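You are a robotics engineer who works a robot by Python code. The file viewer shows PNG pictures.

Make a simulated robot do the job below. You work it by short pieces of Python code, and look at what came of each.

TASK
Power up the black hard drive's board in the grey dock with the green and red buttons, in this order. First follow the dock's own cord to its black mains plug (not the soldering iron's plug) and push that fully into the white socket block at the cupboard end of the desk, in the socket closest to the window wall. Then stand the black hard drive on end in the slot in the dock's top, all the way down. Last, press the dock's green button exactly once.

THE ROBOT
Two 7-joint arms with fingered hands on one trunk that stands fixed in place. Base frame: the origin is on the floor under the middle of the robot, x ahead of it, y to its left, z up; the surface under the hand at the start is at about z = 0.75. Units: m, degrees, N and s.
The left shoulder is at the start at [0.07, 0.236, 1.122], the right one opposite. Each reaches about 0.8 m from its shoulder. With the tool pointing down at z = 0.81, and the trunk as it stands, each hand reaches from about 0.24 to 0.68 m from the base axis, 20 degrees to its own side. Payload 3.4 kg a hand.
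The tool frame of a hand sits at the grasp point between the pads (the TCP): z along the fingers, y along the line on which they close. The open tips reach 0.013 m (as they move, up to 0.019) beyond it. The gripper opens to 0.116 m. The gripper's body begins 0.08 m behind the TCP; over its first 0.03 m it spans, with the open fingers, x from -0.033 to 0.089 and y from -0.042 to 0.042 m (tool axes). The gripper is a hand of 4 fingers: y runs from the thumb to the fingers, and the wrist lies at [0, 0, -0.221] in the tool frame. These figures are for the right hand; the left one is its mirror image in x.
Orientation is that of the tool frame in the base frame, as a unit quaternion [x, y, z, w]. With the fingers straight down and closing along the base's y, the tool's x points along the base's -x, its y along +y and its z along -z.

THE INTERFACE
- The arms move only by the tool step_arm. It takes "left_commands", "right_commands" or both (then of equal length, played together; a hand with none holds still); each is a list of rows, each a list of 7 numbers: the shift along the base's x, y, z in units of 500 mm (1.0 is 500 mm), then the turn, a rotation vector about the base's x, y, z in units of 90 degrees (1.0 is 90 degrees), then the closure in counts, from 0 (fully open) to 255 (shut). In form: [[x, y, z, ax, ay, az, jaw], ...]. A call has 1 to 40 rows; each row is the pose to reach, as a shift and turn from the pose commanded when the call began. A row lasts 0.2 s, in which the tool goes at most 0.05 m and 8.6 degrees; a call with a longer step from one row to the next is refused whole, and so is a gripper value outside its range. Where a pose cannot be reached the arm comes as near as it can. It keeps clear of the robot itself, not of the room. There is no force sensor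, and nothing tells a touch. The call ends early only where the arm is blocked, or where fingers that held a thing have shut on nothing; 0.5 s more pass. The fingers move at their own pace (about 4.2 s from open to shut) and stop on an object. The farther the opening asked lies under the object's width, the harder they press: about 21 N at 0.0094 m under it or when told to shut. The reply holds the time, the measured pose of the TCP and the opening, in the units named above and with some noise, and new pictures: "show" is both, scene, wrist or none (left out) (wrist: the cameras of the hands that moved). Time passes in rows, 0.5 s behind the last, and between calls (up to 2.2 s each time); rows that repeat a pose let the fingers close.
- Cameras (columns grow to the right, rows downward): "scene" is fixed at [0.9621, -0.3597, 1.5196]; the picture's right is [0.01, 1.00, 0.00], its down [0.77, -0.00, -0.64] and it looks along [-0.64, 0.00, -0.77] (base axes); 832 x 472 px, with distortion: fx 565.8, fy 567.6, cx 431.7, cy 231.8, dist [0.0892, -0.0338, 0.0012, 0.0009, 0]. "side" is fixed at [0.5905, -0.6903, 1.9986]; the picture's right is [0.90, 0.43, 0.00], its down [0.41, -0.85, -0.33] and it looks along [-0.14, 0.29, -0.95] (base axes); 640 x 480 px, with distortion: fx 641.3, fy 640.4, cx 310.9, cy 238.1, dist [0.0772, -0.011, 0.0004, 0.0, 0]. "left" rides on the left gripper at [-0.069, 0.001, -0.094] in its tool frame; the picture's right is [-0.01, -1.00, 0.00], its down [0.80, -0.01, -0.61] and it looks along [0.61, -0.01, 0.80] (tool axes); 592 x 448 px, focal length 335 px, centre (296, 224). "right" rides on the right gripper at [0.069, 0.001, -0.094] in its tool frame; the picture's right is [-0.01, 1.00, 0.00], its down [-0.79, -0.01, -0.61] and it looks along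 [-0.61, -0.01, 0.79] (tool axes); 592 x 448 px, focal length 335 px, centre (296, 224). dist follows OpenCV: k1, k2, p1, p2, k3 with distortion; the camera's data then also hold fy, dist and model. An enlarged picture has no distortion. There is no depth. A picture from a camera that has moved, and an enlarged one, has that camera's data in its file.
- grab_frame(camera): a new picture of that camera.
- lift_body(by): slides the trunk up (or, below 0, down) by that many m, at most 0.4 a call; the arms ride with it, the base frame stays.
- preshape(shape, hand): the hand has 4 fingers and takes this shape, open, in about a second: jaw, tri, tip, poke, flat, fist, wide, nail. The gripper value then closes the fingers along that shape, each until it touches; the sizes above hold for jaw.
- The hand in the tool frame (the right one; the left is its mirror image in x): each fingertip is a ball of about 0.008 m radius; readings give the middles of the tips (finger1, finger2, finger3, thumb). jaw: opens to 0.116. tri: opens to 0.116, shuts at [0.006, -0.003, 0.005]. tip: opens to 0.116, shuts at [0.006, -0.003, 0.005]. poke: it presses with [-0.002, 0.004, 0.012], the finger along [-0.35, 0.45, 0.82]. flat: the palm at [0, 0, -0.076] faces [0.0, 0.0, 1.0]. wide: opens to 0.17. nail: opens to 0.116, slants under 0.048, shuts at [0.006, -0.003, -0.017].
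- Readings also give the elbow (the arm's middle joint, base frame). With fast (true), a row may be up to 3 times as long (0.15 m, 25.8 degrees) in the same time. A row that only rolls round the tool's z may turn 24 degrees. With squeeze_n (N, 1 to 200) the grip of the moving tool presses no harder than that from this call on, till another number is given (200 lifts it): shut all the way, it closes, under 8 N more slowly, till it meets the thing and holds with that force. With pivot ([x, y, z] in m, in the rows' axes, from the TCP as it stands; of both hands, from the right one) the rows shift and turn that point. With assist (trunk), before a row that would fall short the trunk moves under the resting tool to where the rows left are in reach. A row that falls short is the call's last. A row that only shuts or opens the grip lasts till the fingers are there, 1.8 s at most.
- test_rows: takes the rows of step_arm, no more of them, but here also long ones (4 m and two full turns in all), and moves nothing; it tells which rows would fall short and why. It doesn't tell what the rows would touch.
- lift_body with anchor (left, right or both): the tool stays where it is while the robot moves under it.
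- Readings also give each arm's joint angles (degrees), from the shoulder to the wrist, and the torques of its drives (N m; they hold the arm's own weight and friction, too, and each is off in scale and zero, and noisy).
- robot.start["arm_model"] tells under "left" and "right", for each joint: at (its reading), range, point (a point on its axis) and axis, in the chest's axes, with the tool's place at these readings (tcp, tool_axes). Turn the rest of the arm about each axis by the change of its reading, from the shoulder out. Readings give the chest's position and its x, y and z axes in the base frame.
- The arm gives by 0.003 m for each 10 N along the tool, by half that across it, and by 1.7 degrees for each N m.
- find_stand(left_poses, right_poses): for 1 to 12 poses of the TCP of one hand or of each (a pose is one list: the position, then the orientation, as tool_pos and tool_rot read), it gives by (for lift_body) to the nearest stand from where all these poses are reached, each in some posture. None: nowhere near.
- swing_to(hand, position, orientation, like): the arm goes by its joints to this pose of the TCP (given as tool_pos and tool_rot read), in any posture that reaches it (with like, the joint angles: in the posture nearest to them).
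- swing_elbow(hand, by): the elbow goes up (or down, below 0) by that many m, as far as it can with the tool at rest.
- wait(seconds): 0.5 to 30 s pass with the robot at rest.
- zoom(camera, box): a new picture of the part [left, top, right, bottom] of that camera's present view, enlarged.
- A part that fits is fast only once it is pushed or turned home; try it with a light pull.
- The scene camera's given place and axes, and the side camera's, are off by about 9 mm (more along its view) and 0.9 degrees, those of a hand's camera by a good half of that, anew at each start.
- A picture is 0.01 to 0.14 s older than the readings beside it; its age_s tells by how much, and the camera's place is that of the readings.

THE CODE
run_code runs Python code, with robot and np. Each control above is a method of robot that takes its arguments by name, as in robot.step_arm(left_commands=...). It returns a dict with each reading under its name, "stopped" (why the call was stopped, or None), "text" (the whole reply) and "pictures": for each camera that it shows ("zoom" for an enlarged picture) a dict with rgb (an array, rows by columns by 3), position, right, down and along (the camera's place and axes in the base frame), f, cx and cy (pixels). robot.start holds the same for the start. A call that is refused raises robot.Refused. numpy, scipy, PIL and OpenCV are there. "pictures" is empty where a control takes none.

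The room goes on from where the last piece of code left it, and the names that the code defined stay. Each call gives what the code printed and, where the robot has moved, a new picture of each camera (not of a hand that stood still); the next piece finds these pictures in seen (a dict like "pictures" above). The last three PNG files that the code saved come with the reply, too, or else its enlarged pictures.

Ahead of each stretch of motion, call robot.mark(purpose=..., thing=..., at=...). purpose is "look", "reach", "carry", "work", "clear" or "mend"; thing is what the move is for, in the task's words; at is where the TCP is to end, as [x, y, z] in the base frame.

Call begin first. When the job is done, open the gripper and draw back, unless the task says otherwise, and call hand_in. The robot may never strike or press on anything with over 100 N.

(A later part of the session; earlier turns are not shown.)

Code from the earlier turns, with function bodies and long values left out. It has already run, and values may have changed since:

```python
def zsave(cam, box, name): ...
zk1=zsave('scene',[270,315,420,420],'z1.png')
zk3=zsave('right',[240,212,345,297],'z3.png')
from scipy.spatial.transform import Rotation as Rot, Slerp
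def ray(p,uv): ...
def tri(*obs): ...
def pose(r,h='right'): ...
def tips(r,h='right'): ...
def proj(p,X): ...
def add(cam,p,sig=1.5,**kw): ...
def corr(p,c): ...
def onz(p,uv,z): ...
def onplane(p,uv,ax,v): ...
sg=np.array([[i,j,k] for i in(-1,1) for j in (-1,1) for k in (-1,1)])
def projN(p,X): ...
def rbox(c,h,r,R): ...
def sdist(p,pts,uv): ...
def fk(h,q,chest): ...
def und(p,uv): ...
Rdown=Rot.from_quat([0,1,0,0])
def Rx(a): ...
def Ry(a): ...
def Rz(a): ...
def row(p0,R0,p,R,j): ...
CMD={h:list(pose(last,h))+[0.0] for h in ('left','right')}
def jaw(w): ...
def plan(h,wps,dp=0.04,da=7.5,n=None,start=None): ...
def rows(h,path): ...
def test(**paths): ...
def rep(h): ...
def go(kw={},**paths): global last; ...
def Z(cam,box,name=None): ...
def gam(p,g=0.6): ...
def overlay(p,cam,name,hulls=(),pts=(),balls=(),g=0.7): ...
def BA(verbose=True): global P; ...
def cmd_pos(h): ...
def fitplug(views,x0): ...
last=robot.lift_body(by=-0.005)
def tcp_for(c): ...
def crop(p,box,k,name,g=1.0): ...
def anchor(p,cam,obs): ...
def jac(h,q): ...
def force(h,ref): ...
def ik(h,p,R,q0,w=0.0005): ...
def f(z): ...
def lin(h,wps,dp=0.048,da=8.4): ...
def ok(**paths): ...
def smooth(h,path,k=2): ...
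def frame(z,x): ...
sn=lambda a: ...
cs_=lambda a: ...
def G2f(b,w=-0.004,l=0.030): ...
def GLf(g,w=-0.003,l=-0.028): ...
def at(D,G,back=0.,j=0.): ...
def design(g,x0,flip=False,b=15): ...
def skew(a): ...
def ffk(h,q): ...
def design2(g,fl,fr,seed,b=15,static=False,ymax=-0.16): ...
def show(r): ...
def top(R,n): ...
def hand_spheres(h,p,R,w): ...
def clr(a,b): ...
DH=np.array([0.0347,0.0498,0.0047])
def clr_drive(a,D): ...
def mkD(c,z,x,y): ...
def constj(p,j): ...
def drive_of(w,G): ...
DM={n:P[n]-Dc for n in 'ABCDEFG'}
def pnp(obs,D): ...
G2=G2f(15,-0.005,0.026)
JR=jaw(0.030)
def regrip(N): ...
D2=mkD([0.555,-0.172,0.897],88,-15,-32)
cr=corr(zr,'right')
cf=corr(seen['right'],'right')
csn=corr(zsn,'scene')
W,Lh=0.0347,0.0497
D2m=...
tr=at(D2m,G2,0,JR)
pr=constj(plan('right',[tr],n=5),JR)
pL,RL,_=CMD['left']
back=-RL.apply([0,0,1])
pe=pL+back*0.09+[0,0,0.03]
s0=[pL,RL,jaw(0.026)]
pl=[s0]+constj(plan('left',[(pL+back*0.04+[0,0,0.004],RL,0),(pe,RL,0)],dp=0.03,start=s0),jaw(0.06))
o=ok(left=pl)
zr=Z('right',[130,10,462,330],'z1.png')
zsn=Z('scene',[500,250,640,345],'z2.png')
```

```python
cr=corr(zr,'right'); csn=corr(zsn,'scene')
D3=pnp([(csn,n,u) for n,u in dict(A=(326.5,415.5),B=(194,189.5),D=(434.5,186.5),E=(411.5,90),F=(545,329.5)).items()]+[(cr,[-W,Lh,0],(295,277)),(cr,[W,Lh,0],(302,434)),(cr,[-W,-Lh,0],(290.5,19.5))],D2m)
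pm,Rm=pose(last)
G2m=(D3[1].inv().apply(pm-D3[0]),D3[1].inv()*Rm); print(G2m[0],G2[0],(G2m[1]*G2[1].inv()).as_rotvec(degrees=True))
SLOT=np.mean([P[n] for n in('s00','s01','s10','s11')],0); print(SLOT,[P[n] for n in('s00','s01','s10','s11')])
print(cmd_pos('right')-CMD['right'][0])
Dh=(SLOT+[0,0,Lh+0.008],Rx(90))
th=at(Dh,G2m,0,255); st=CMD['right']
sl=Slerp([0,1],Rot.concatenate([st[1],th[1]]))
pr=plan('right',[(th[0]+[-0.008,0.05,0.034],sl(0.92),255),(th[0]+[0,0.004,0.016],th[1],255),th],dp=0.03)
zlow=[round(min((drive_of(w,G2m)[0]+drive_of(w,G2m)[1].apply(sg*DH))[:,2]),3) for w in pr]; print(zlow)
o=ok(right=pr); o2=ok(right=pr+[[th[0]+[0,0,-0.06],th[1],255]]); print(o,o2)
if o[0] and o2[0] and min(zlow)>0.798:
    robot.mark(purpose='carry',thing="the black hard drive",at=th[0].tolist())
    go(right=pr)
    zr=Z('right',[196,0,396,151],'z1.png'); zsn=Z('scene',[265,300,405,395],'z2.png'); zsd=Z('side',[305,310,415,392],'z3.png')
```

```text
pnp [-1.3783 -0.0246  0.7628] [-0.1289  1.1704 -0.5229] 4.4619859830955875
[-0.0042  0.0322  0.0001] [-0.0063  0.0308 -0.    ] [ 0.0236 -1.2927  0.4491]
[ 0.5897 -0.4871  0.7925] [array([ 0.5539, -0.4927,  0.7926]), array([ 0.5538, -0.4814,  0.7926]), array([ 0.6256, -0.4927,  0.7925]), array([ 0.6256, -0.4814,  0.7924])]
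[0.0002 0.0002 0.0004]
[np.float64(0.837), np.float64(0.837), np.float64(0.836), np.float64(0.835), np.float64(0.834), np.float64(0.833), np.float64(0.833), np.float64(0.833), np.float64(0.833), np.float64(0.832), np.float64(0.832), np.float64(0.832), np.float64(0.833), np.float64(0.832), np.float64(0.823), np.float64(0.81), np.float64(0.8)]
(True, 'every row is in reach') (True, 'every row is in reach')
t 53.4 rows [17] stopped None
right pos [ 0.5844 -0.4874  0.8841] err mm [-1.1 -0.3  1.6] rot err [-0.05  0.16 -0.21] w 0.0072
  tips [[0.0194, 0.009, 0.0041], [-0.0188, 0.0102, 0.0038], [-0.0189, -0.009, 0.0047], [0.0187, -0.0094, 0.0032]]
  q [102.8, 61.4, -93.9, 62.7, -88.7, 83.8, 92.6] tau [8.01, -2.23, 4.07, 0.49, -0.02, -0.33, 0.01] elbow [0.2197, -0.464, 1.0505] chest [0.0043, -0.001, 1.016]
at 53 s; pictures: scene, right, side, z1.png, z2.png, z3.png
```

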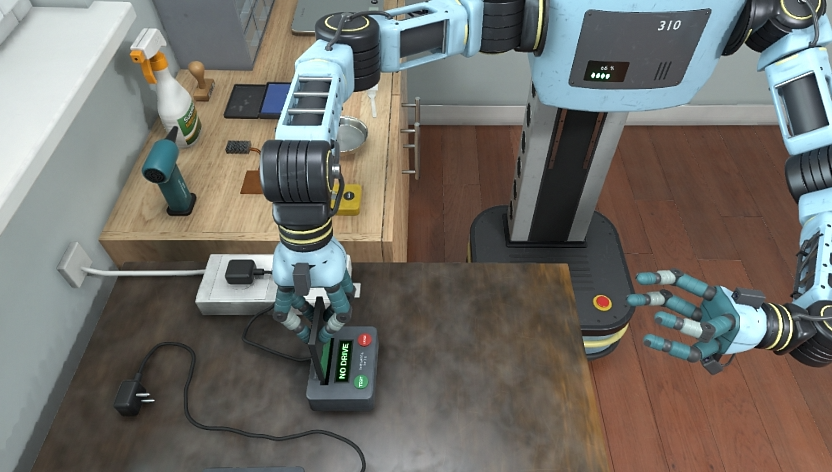

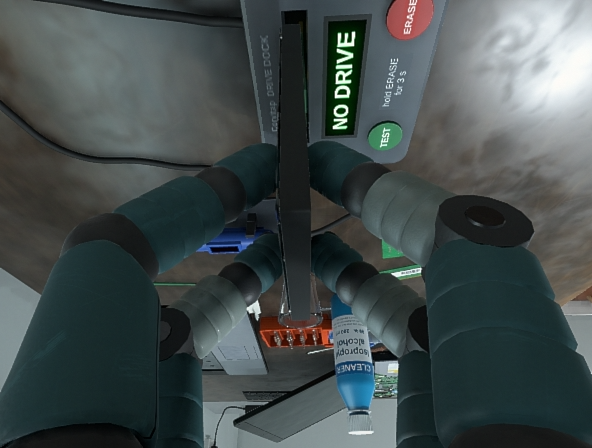

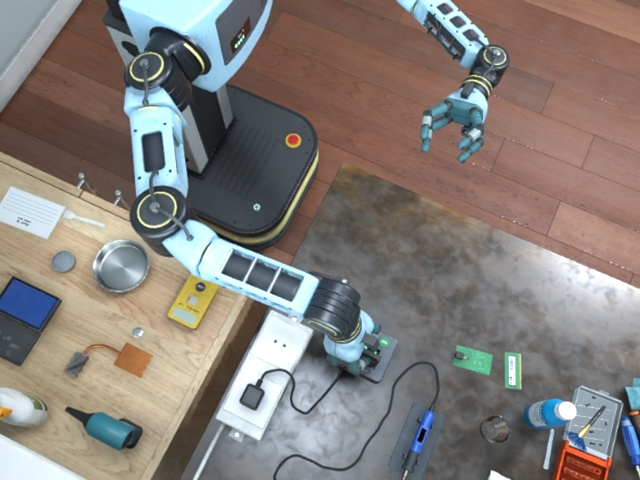

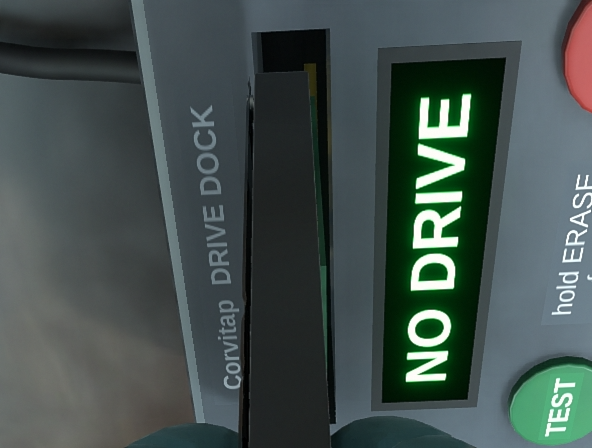

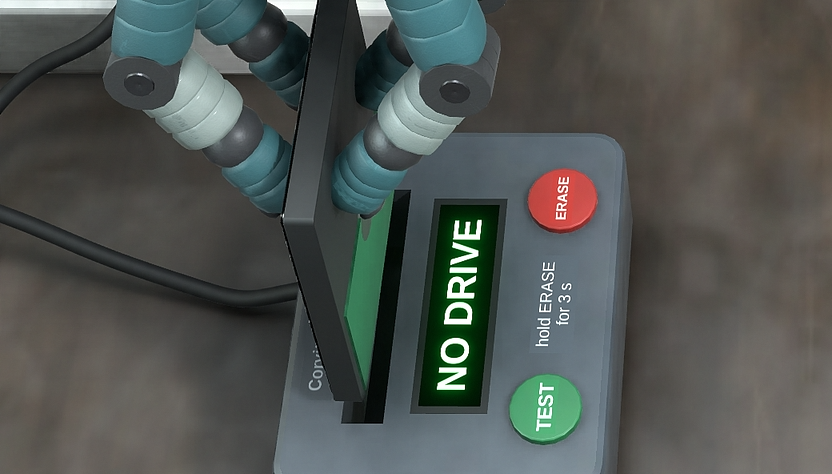

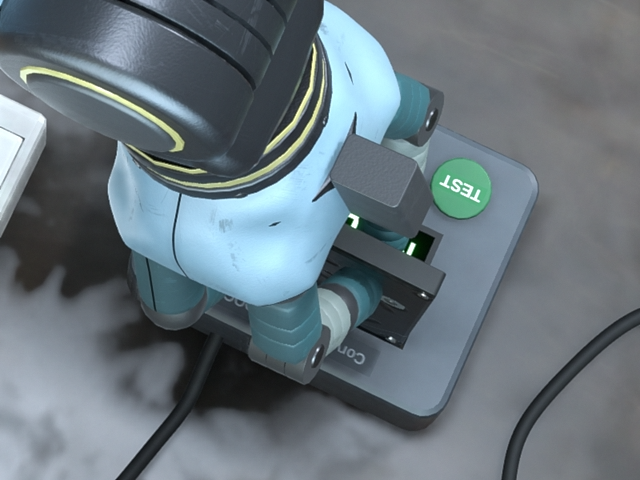

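```python
zr2=Z('right',[130,10,462,330],'z3.png')
AR=anchor(zr,'right',[(zr,n,u) for n,u in dict(s00=(252,32),s01=(330,29),s11=(336,423),d00=(392,63),d01=(506,57),d10=(383,403),d11=(469,401)).items()])
AS=anchor(zsn,'scene',[(zsn,n,u) for n,u in dict(s01=(411,190),s10=(342,423),s11=(383,423)).items()])
obs=[(AR(zr),[-W,-Lh,0],(281,72)),(AR(zr2),[-W,Lh,0],(295,277)),(AR(zr2),[W,Lh,0],(302,434)),(AS(zsn),[W,-Lh,0],(345,401)),(AS(zsn),[W,Lh,0],(300,222)),(corr(zsd,'side'),'E',(423,295)),(corr(zsd,'side'),'F',(391,339))]
D4=pnp(obs,Dh)
print('rot',(D4[1]*Rx(90).inv()).as_rotvec(degrees=True))
for sx in(-1,1): print('bottom corner - slot, mm',1000*(D4[0]+D4[1].apply([sx*W,-Lh,0])-SLOT-[sx*W,0,0]))
print([ (proj(c,D4[0]+D4[1].apply(DM[n] if isinstance(n,str) else n))-uv).round(1) for c,n,uv in obs])
bx=D4[0]+D4[1].apply(sg*[W,Lh,0.0036])
overlay(AR(zr),np.zeros(6),'z1.png',[bx],pts=[P[n] for n in('s00','s01','s11')]); overlay(AS(zsn),np.zeros(6),'z2.png',[bx],pts=[P[n] for n in('s10','s01','s11')])
```

```text
anchor [ 0.0005  0.0009  0.0006 -0.0004 -0.0002  0.0004]
anchor [-0.      0.     -0.0001  0.     -0.0001  0.    ]
pnp [0.1112 2.2991 1.3582] [-0.9277 -0.9846  0.0382] 2.5857208234090194
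rot [-0.9277 -0.0382 -0.9846]
bottom corner - slot, mm [ 0.1425 -1.5671 10.2776]
bottom corner - slot, mm [ 0.1322 -2.7592 10.3335]
[array([-0.7, -0.2]), array([0.8, 0.7]), array([0.5, 0.8]), array([2.6, 1.9]), array([-1. ,  0.1]), array([-2. , -0.2]), array([-1.1,  1.3])]
at 53 s; pictures: z3.png, z1.png, z2.png
```

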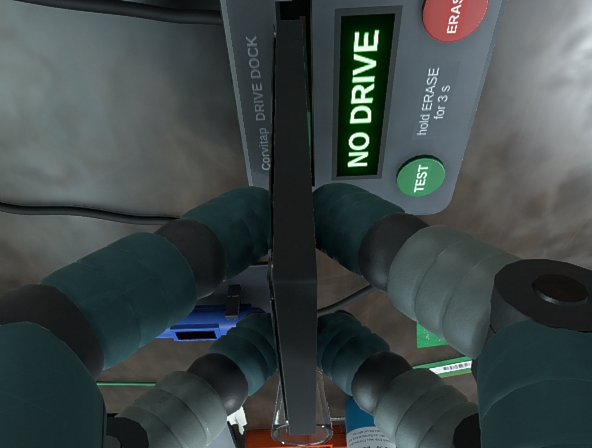

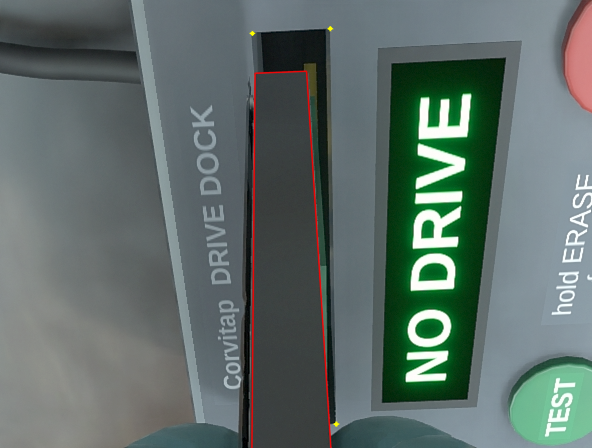

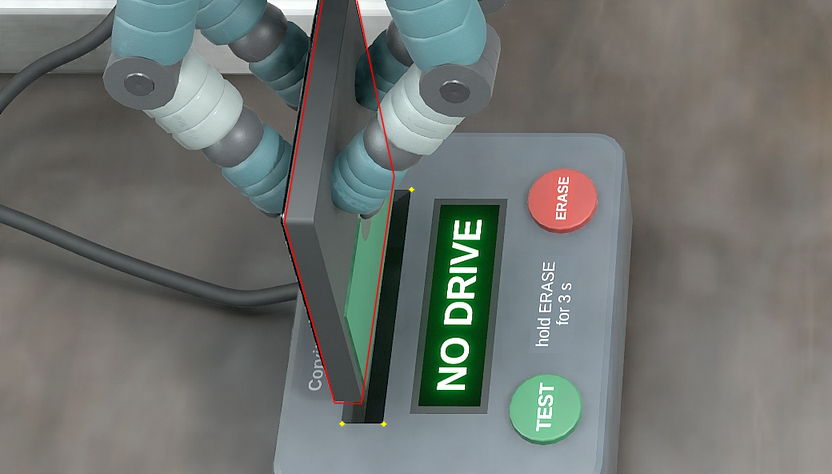

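```python
foot=D4[0]+D4[1].apply([0,-Lh,0]); dR=Rot.from_rotvec(np.radians([0.9,0.04,0.9]))
pc,Rc,_=CMD['right']
p5=SLOT+[0,0.0001,0.0012]+dR.apply(pc-foot); R5=dR*Rc
robot.mark(purpose='carry',thing="the black hard drive",at=p5.tolist())
go(right=[[p5+[0,0,d],R5,255] for d in(0.006,0.002,0)])
zr=Z('right',[196,0,396,151],'z1.png'); zsn=Z('scene',[265,300,405,395],'z2.png'); zsn2=Z('scene',[290,355,360,398],'z3.png')
```

```text
t 54.6 rows [3] stopped None
right pos [ 0.5859 -0.4866  0.874 ] err mm [ 0.5 -0.4  0.6] rot err [-0.2   0.11  0.15] w 0.0072
  tips [[0.0194, 0.009, 0.0041], [-0.0188, 0.0102, 0.0038], [-0.0189, -0.009, 0.0047], [0.0187, -0.0094, 0.0032]]
  q [101.5, 61.7, -93.8, 62.6, -87.8, 82.7, 91.2] tau [7.85, -1.92, 4.53, 0.55, 0.03, -0.2, 0.0] elbow [0.2224, -0.4624, 1.0468] chest [0.0044, -0.001, 1.016]
at 55 s; pictures: scene, right, side, z1.png, z2.png, z3.png
```

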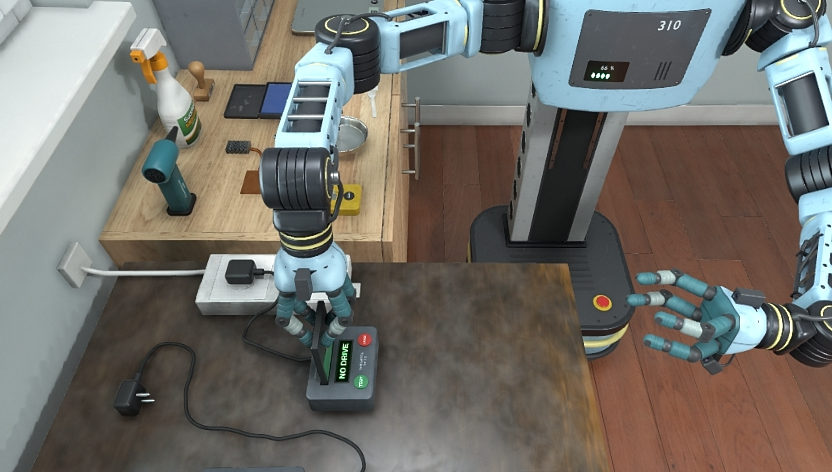

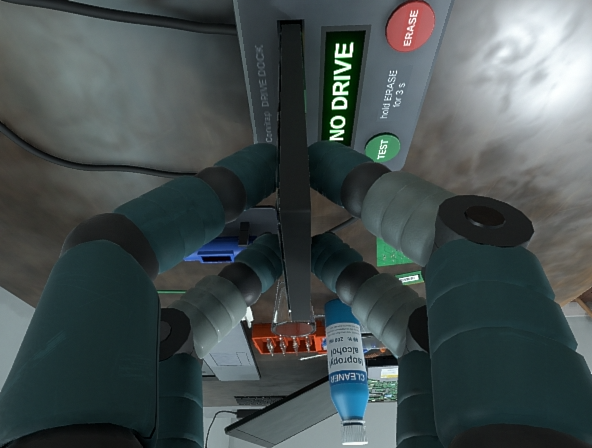

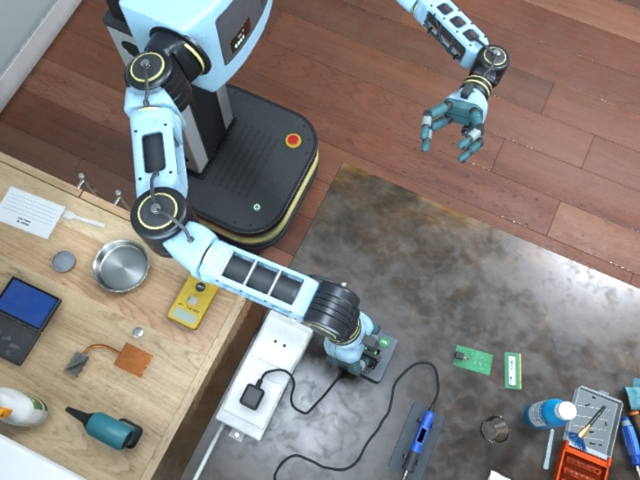

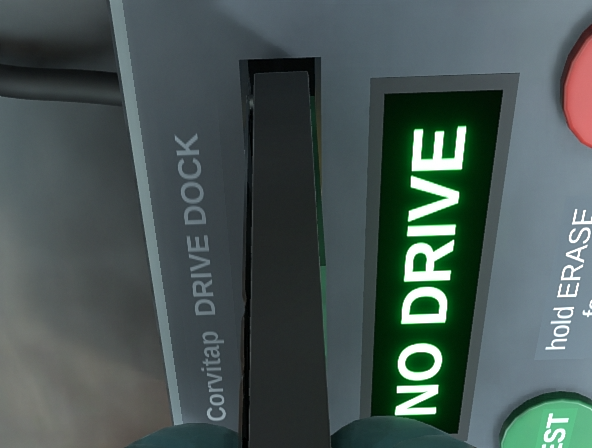

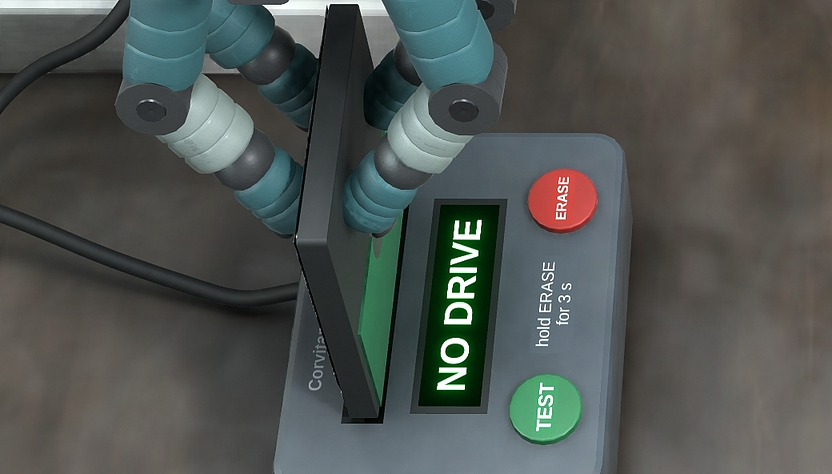

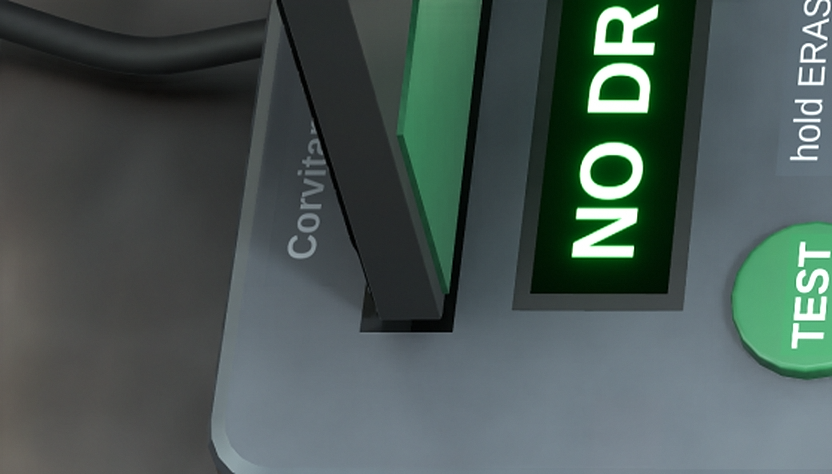

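```python
ref=last
robot.mark(purpose='work',thing="the black hard drive",at=(p5+[0,0,-0.0355]).tolist())
go(right=[[p5+[0,0,-d],R5,255] for d in(0.002,0.005,0.010,0.016,0.022,0.028,0.033,0.036,0.039)]); print('F',force('right',ref))
zr=Z('right',[196,0,396,151],'z1.png'); zsn=Z('scene',[265,300,405,395],'z2.png')
```

```text
t 56.8 rows [9] stopped None
right pos [ 0.5856 -0.486   0.8377] err mm [0.2 0.2 3.3] rot err [-0.19 -0.12  0.03] w 0.0075
  tips [[0.0194, 0.009, 0.0041], [-0.0188, 0.0102, 0.0038], [-0.0189, -0.009, 0.0047], [0.0182, -0.0104, 0.0025]]
  q [97.3, 62.7, -94.2, 64.2, -87.9, 77.9, 91.8] tau [5.04, -0.76, 2.82, 0.9, 0.15, 0.14, 0.06] elbow [0.2191, -0.469, 1.0359] chest [0.0028, -0.0003, 1.016]
F [-2.2 -0.2 -4.4]
at 57 s; pictures: scene, right, side, z1.png, z2.png
```

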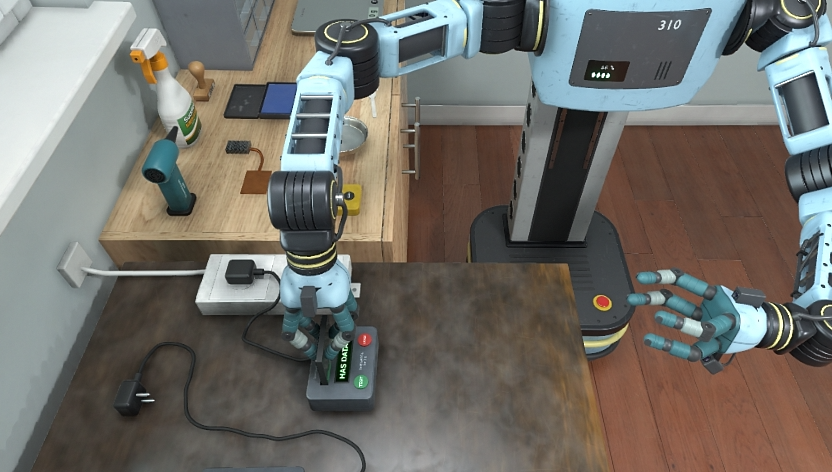

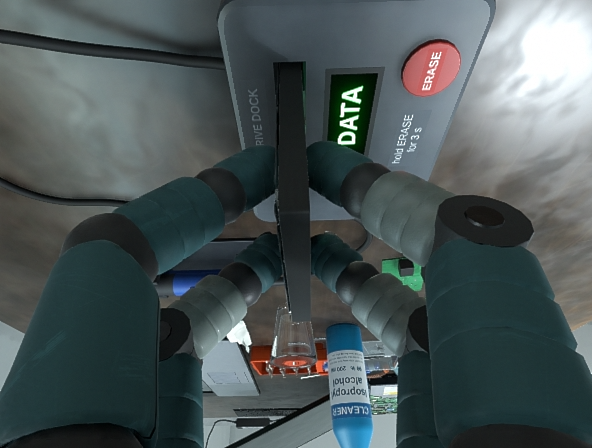

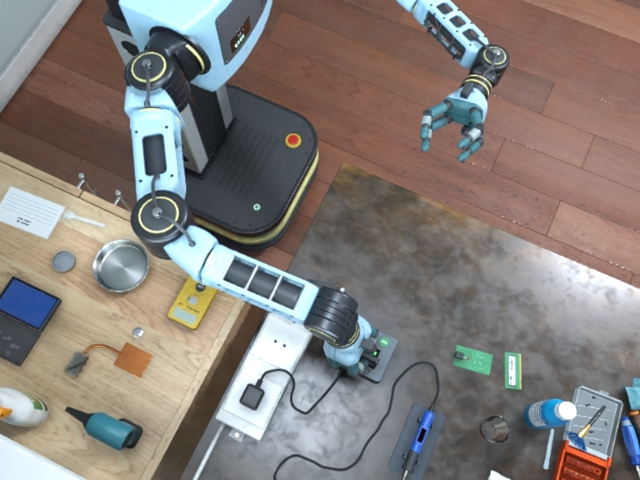

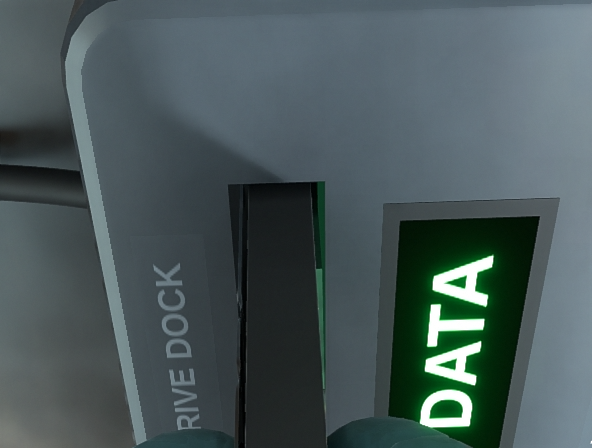

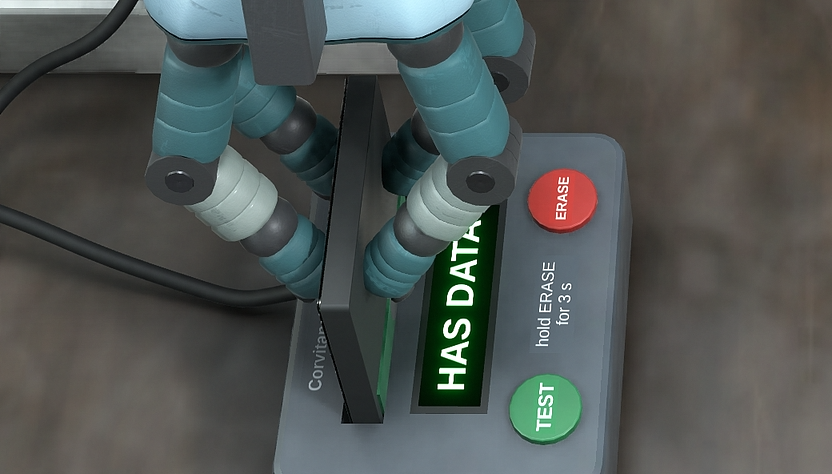

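```python
csn=corr(zsn,'scene')
a=onplane(csn,(335,307),0,SLOT[0]+W); b=onplane(csn,(361,75),0,SLOT[0]-W)
k1,k3=corr(zk1,'scene'),corr(zk3,'right')
print(a,b,'foot z',a[2]-2*Lh,b[2]-2*Lh,'floor',onplane(k1,(343,156),0,P['s00'][0])[2],onplane(k3,(201,289),0,P['s10'][0])[2])
print(P['green'],P['red'])
```

```text
[ 0.6244 -0.4855  0.858 ] [ 0.555  -0.4872  0.8567] foot z 0.758575567378629 0.7573270907304077 floor 0.7585203310402047 0.7579034069994708
[ 0.6215 -0.4373  0.7945] [ 0.5577 -0.4372  0.7944]
at 57 s; pictures: none, as the robot has not moved
```

```python
pn=p5+[0,0,-0.0365]
GB=P['green'].copy()
Rb=Rx(-28)*Ry(-5)*Rdown; print(Rb.apply([0,0,1]),Rb.apply([-0.35,0.45,0.82]))
pb_=np.array([0.612,-0.415,0.872])
robot.mark(purpose='clear',thing="the black hard drive",at=pb_.tolist())
s0=[pn,R5,JR]
pr=[[pn,R5,255],s0]+constj(plan('right',[(pn+[0,0,0.035],R5,0),(pn+[0.004,0.012,0.060],Slerp([0,1],Rot.concatenate([R5,Rb]))(0.25),0),(pn+[0.016,0.045,0.056],Slerp([0,1],Rot.concatenate([R5,Rb]))(0.7),0),(pb_,Rb,0)],dp=0.022,start=s0),JR)
Dfin=(SLOT+[0,0,0.0158],Rx(90))
cd=[round(1000*clr_drive(hand_spheres('right',*w[:2],0.03),Dfin)) for w in pr]; print(cd,'open',clr_drive(hand_spheres('right',pb_,Rb,0.116),Dfin))
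o=ok(right=pr); o2=ok(right=pr+[[GB-Rb.apply([-0.002,0.004,0.012])-[0,0,0.006],Rb,JR]]); print(o,o2)
if o[0] and o2[0] and min(cd)>5: go(right=pr)
zsn=Z('scene',[265,300,405,395],'z2.png')
```

```text
[ 0.0872 -0.4677 -0.8796] [ 0.4201  0.0281 -0.9056]
[9, 9, 9, 9, 11, 24, 26, 30, 34, 38, 40] open 0.03143626578984618
(True, 'every row is in reach') (True, 'every row is in reach')
t 60.4 rows [11] stopped None
right pos [ 0.6126 -0.4165  0.8711] err mm [ 0.6 -1.5 -0.9] rot err [-0.04 -0.31  0.01] w 0.0297
  tips [[0.0188, 0.0228, 0.0057], [-0.0192, 0.0228, 0.005], [-0.0193, -0.0225, 0.0039], [0.018, -0.0229, 0.005]]
  q [103.9, 39.8, -105.2, 61.4, -106.0, 94.0, 108.1] tau [9.28, -1.58, 3.97, -0.24, -0.24, 0.12, 0.0] elbow [0.2926, -0.3891, 1.0656] chest [0.0038, -0.0006, 1.0167]
at 60 s; pictures: scene, right, side, z2.png
```

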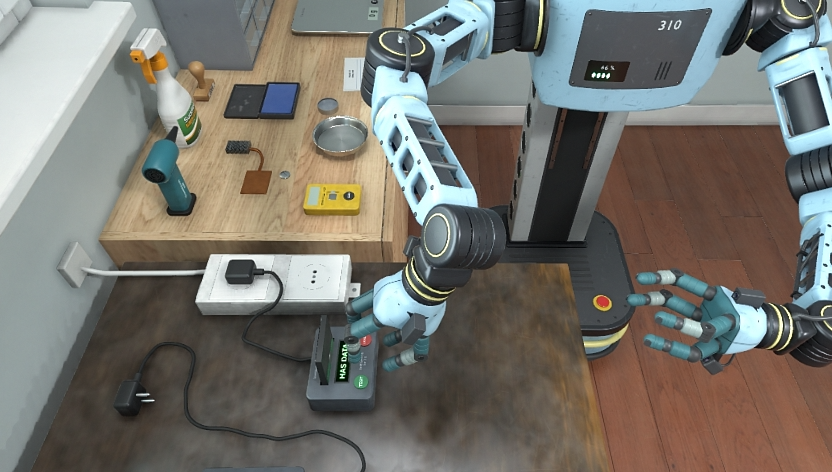

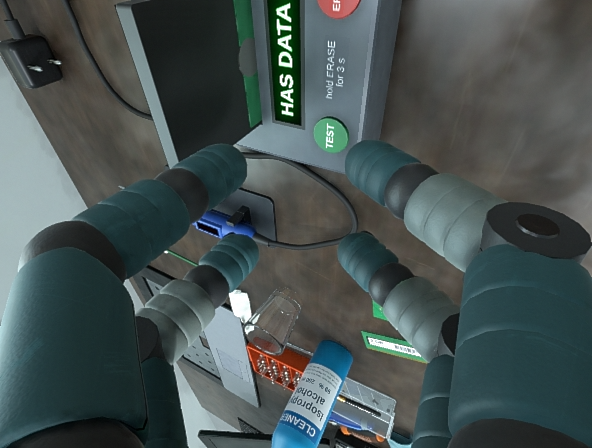

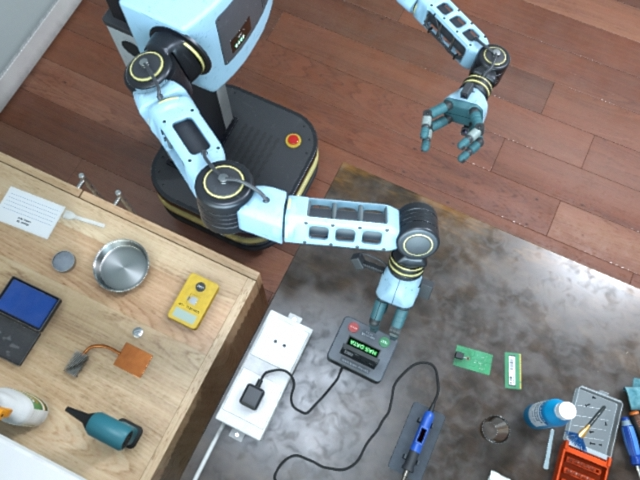

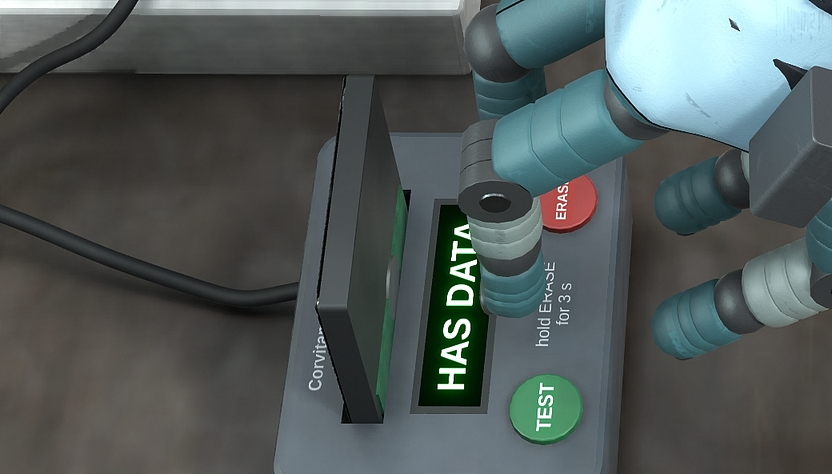

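```python
PK=np.array([-0.002,0.004,0.012])
robot.mark(purpose='reach',thing="the dock's green button",at=(GB-Rb.apply(PK)+[0,0,0.008]).tolist())
last=robot.preshape(shape='poke',hand='right'); print(last['text'])
```

```text
time_s: 62.0
left_tool_pos: [0.5704, -0.0615, 0.8987]
left_tool_rot: [0.376, -0.543, 0.586, 0.47]
left_gripper_width: 0.0596
left_shape: jaw
left_fingertips: [[-0.0187, 0.0373, 0.0059], [0.0196, 0.0384, 0.0046], [0.019, -0.0375, 0.0051], [-0.0188, -0.0388, 0.0048]]
left_joint angles: [56.0, 14.7, -50.8, 55.4, -35.6, 65.7, -17.9]
left_joint torques: [14.33, -1.64, 4.03, 4.28, 0.68, -0.12, -0.03]
left_elbow: [0.3014, 0.2821, 0.8795]
right_tool_pos: [0.6127, -0.4164, 0.8713]
right_tool_rot: [-0.01, 0.969, -0.242, 0.045]
right_gripper_width: 0.0002
right_shape: poke
right_fingertips: [[0.0189, 0.0145, -0.017], [-0.0194, 0.0107, -0.0179], [-0.0194, -0.0106, -0.0179], [0.0015, 0.0006, 0.0044]]
right_joint angles: [103.9, 39.7, -105.2, 61.4, -106.0, 94.0, 108.1]
right_joint torques: [9.79, -1.08, 3.8, -0.08, -0.28, 0.06, 0.03]
right_elbow: [0.2926, -0.3891, 1.0656]
trunk travel left (down, up): [-0.523, 0.417]
chest position: [0.0038, -0.0006, 1.0167]
chest axes: [[1.0, 0.0, -0.0036], [0.0, 1.0, 0.0008], [0.0036, -0.0008, 1.0]]
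at 62 s; pictures: scene, right, side
```

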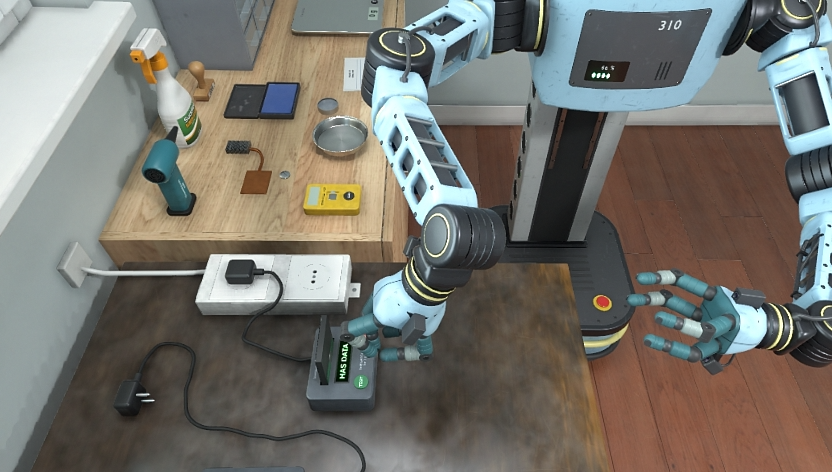

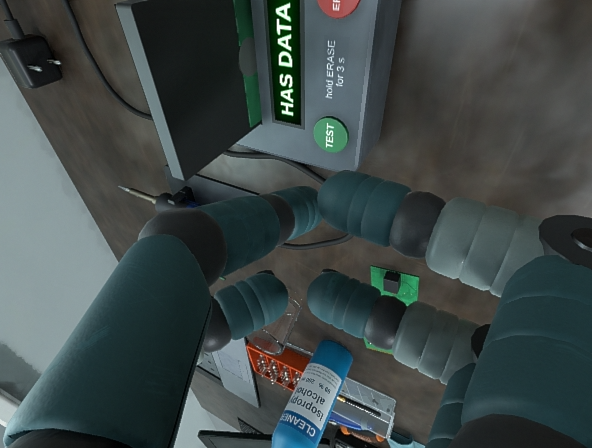

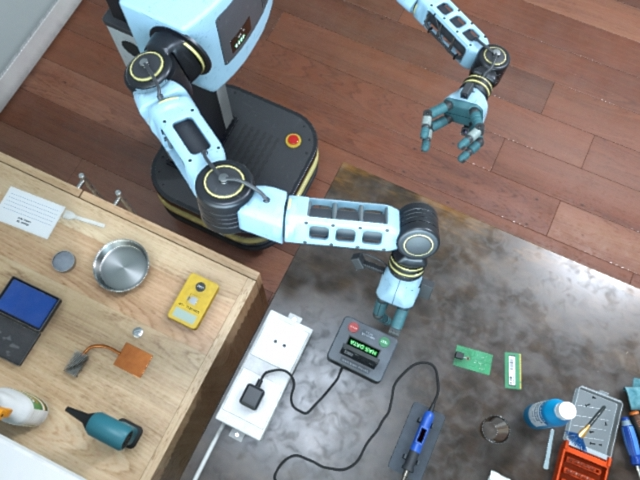

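```python
Rb2=Rz(18)*Rx(-29)*Ry(-3)*Rdown
TH=np.array([0.0015,0.0006,0.0044])
def poke_spheres(p,R):
    S=[]
    for t,m,b in (([.019,.0145,-.017],[.019,.055,-.034],[.019,.028,-.08]),([-.019,.011,-.018],[-.019,.055,-.034],[-.019,.028,-.08]),([-.019,-.011,-.018],[-.019,-.055,-.034],[-.019,-.028,-.08]),(TH,[.015,-.035,-.036],[.019,-.028,-.08])):
        for u in np.linspace(0,1,6):
            S.append([*(np.array(t)*(1-u)+np.array(m)*u),.008+.006*u]); S.append([*(np.array(m)*(1-u)+np.array(b)*u),.013])
    S=np.array(S); S[:,:3]=p+R.apply(S[:,:3]); return S
ptouch=GB+[0,0.0005,0.008]-Rb2.apply(TH)
pr=constj(plan('right',[(ptouch+[0,0.003,0.03],Rb2,0),(ptouch+[0,0,0.008],Rb2,0)],dp=0.02),0)
cd=[round(1000*clr_drive(poke_spheres(*w[:2]),(Dfin[0]+[0,0.0015,0],Dfin[1]))) for w in pr+[[ptouch-[0,0,0.004],Rb2]]]; print(cd)
o=ok(right=pr+[[ptouch-[0,0,0.008],Rb2,0]]); print(o)
robot.mark(purpose='reach',thing="the dock's green button",at=(ptouch+[0,0,0.008]).tolist())
if o[0] and min(cd)>3: go(right=pr); print(tips(last)[3]-GB)
zr=Z('right',[200,90,400,241],'z1.png'); zsn=Z('scene',[300,335,410,410],'z2.png'); zsd=Z('side',[330,300,430,375],'z3.png')
```

```text
[52, 43, 32, 22, 16, 14, 14]
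(True, 'every row is in reach')
t 63.7 rows [6] stopped None
right pos [ 0.6237 -0.4351  0.8164] err mm [ 1.5 -0.2  1.7] rot err [-0.06 -0.13 -0.08] w 0.0002
  tips [[0.019, 0.0128, -0.0199], [-0.0191, 0.0129, -0.0208], [-0.0182, -0.0137, -0.0204], [0.0011, 0.001, 0.0046]]
  q [99.1, 45.2, -106.7, 66.4, -109.6, 81.7, 94.9] tau [9.17, -0.24, 3.93, 0.32, -0.31, -0.02, 0.07] elbow [0.2814, -0.4092, 1.0402] chest [0.0038, -0.0007, 1.0167]
[0.0018 0.0006 0.0174]
at 64 s; pictures: scene, right, side, z1.png, z2.png, z3.png
```

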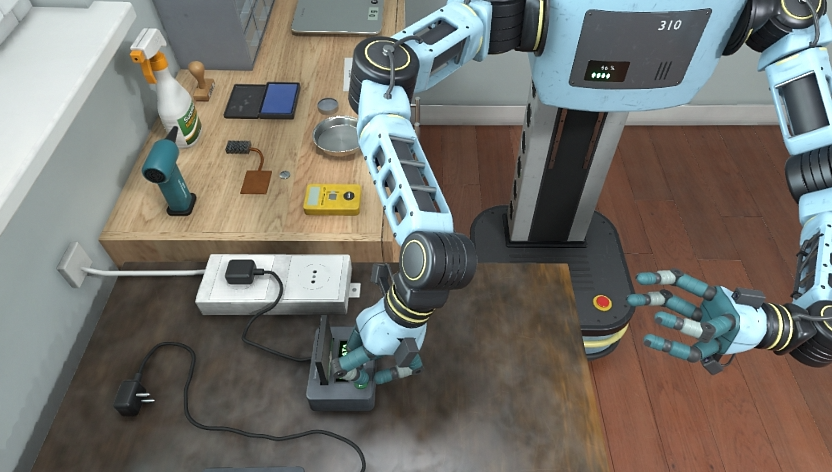

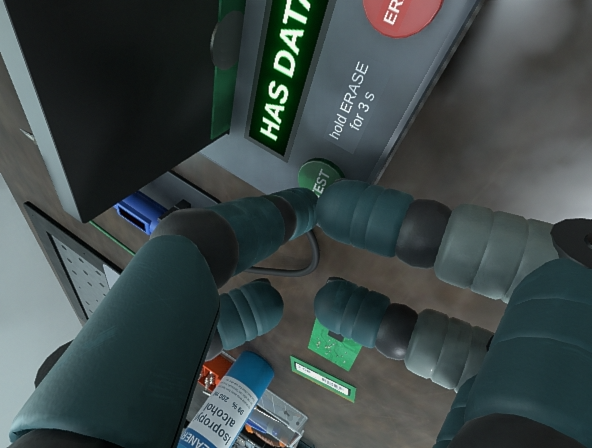

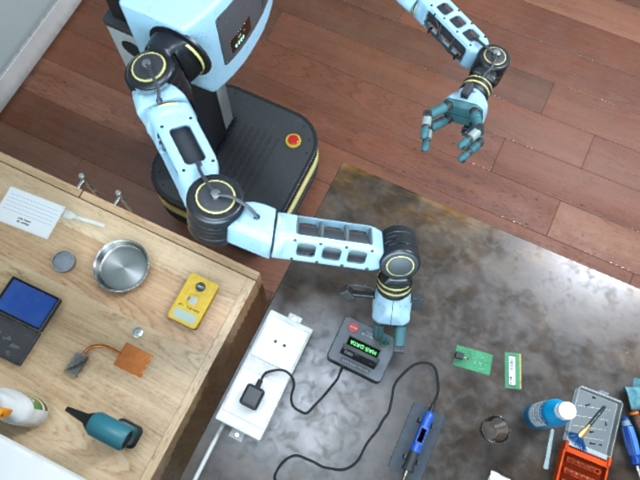

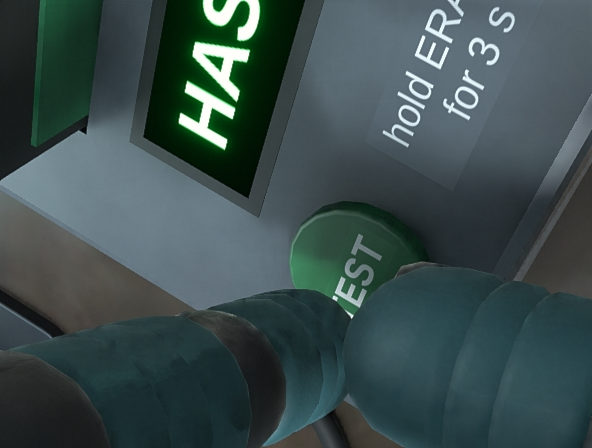

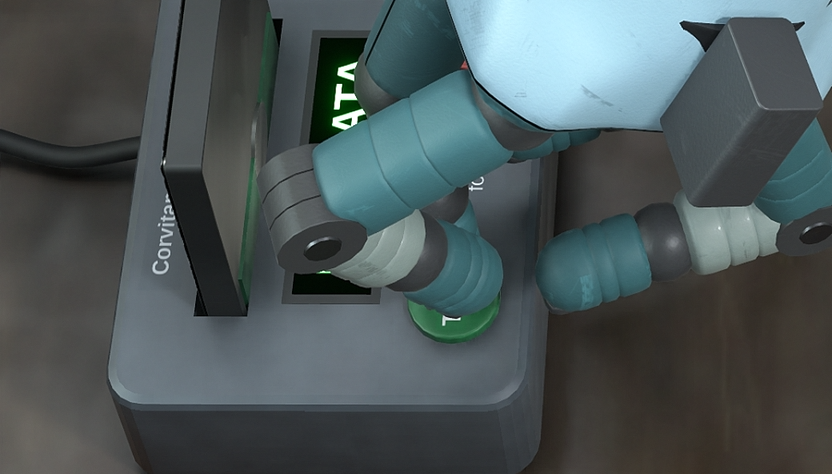

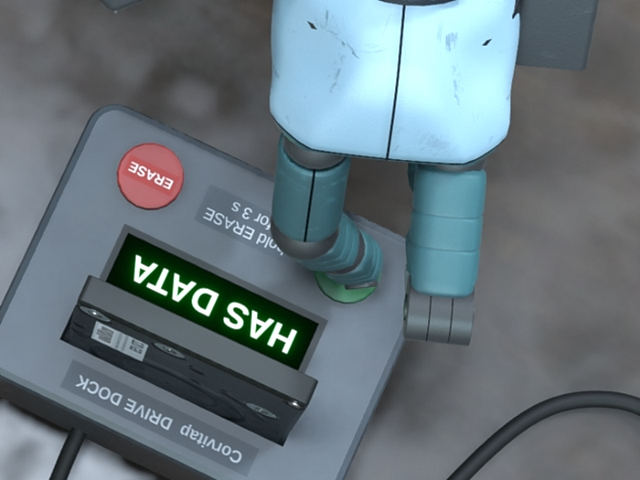

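```python
ref=last
pp=ptouch+[-0.0012,-0.0003,0]
robot.mark(purpose='work',thing="the dock's green button",at=(pp-[0,0,0.003]).tolist())
go(right=[[pp+[0,0,d],Rb2,0] for d in(0.004,0.0,-0.003,-0.0055,-0.0075)]); print('F',force('right',ref),tips(last)[3]-GB)
zr=Z('right',[200,90,400,241],'z1.png'); zsd=Z('side',[330,300,430,375],'z3.png')
```

```text
t 65.3 rows [5] stopped None
right pos [ 0.6206 -0.4335  0.8058] err mm [-0.4  1.7  6.6] rot err [-0.29 -0.28 -0.05] w 0.0002
  tips [[0.019, 0.0128, -0.0199], [-0.0191, 0.0129, -0.0208], [-0.0182, -0.0137, -0.0204], [0.0016, -0.0004, 0.0059]]
  q [97.8, 45.4, -106.9, 66.9, -110.3, 80.5, 96.1] tau [5.08, -0.29, 1.87, -0.05, 0.42, -0.31, 0.0] elbow [0.2823, -0.4102, 1.0361] chest [0.0013, 0.0004, 1.0161]
F [ 3.  -1.2 -8.7] [-0.0011  0.0003  0.0063]
at 65 s; pictures: scene, right, side, z1.png, z3.png
```

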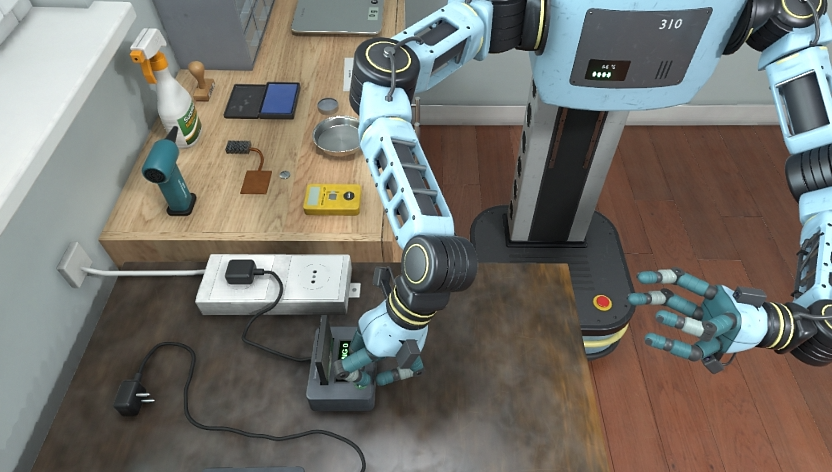

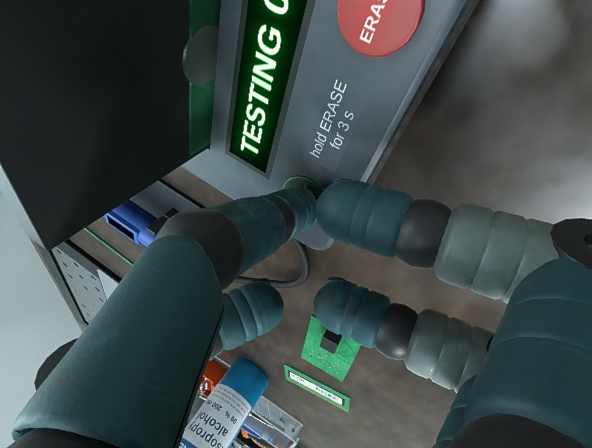

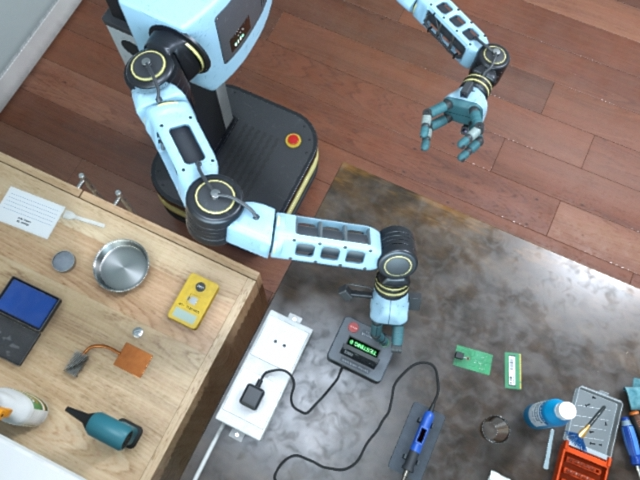

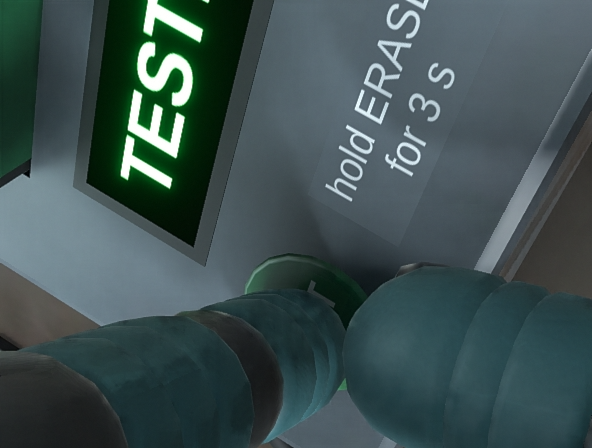

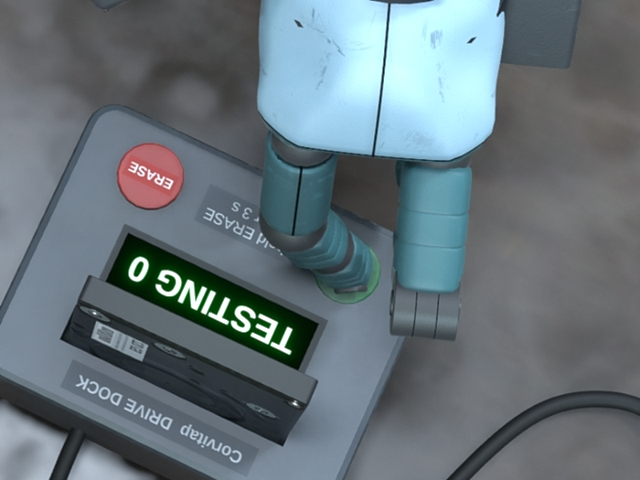

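```python
pe=np.array([0.575,-0.365,0.92])
robot.mark(purpose='clear',thing="the dock's green button",at=pe.tolist())
pr=constj(plan('right',[(pp+[0,0.001,0.025],Rb2,0),(pe,Rb2,0)],dp=0.03),0)
o=ok(right=pr); print(o,[round(1000*clr_drive(poke_spheres(*w[:2]),Dfin)) for w in pr])
if o[0]:
    go(right=pr)
    last=robot.preshape(shape='jaw',hand='right'); print(last['right_gripper_width'],last['time_s'])
zf=Z('scene',[265,300,405,395],'z1.png'); zq3=Z('scene',[205,245,275,290],'z2.png'); zsd=Z('side',[200,295,420,460],'z3.png')
```

```text
(True, 'every row is in reach') [15, 19, 31, 48, 69, 93, 112, 121]
t 67.5 rows [8] stopped None
right pos [ 0.5762 -0.3641  0.9214] err mm [1.2 0.9 1.4] rot err [-0.03 -0.26 -0.16] w 0.0002
  tips [[0.019, 0.0128, -0.0199], [-0.0191, 0.0129, -0.0208], [-0.0182, -0.0137, -0.0204], [0.0005, 0.0008, 0.0064]]
  q [112.1, 46.9, -104.2, 83.3, -104.6, 98.5, 103.2] tau [8.85, -2.05, 4.65, 0.01, -0.22, 0.13, 0.06] elbow [0.2648, -0.4158, 1.0864] chest [0.0032, -0.0002, 1.0161]
0.1159 68.4
at 68 s; pictures: scene, right, side, z1.png, z2.png, z3.png
```

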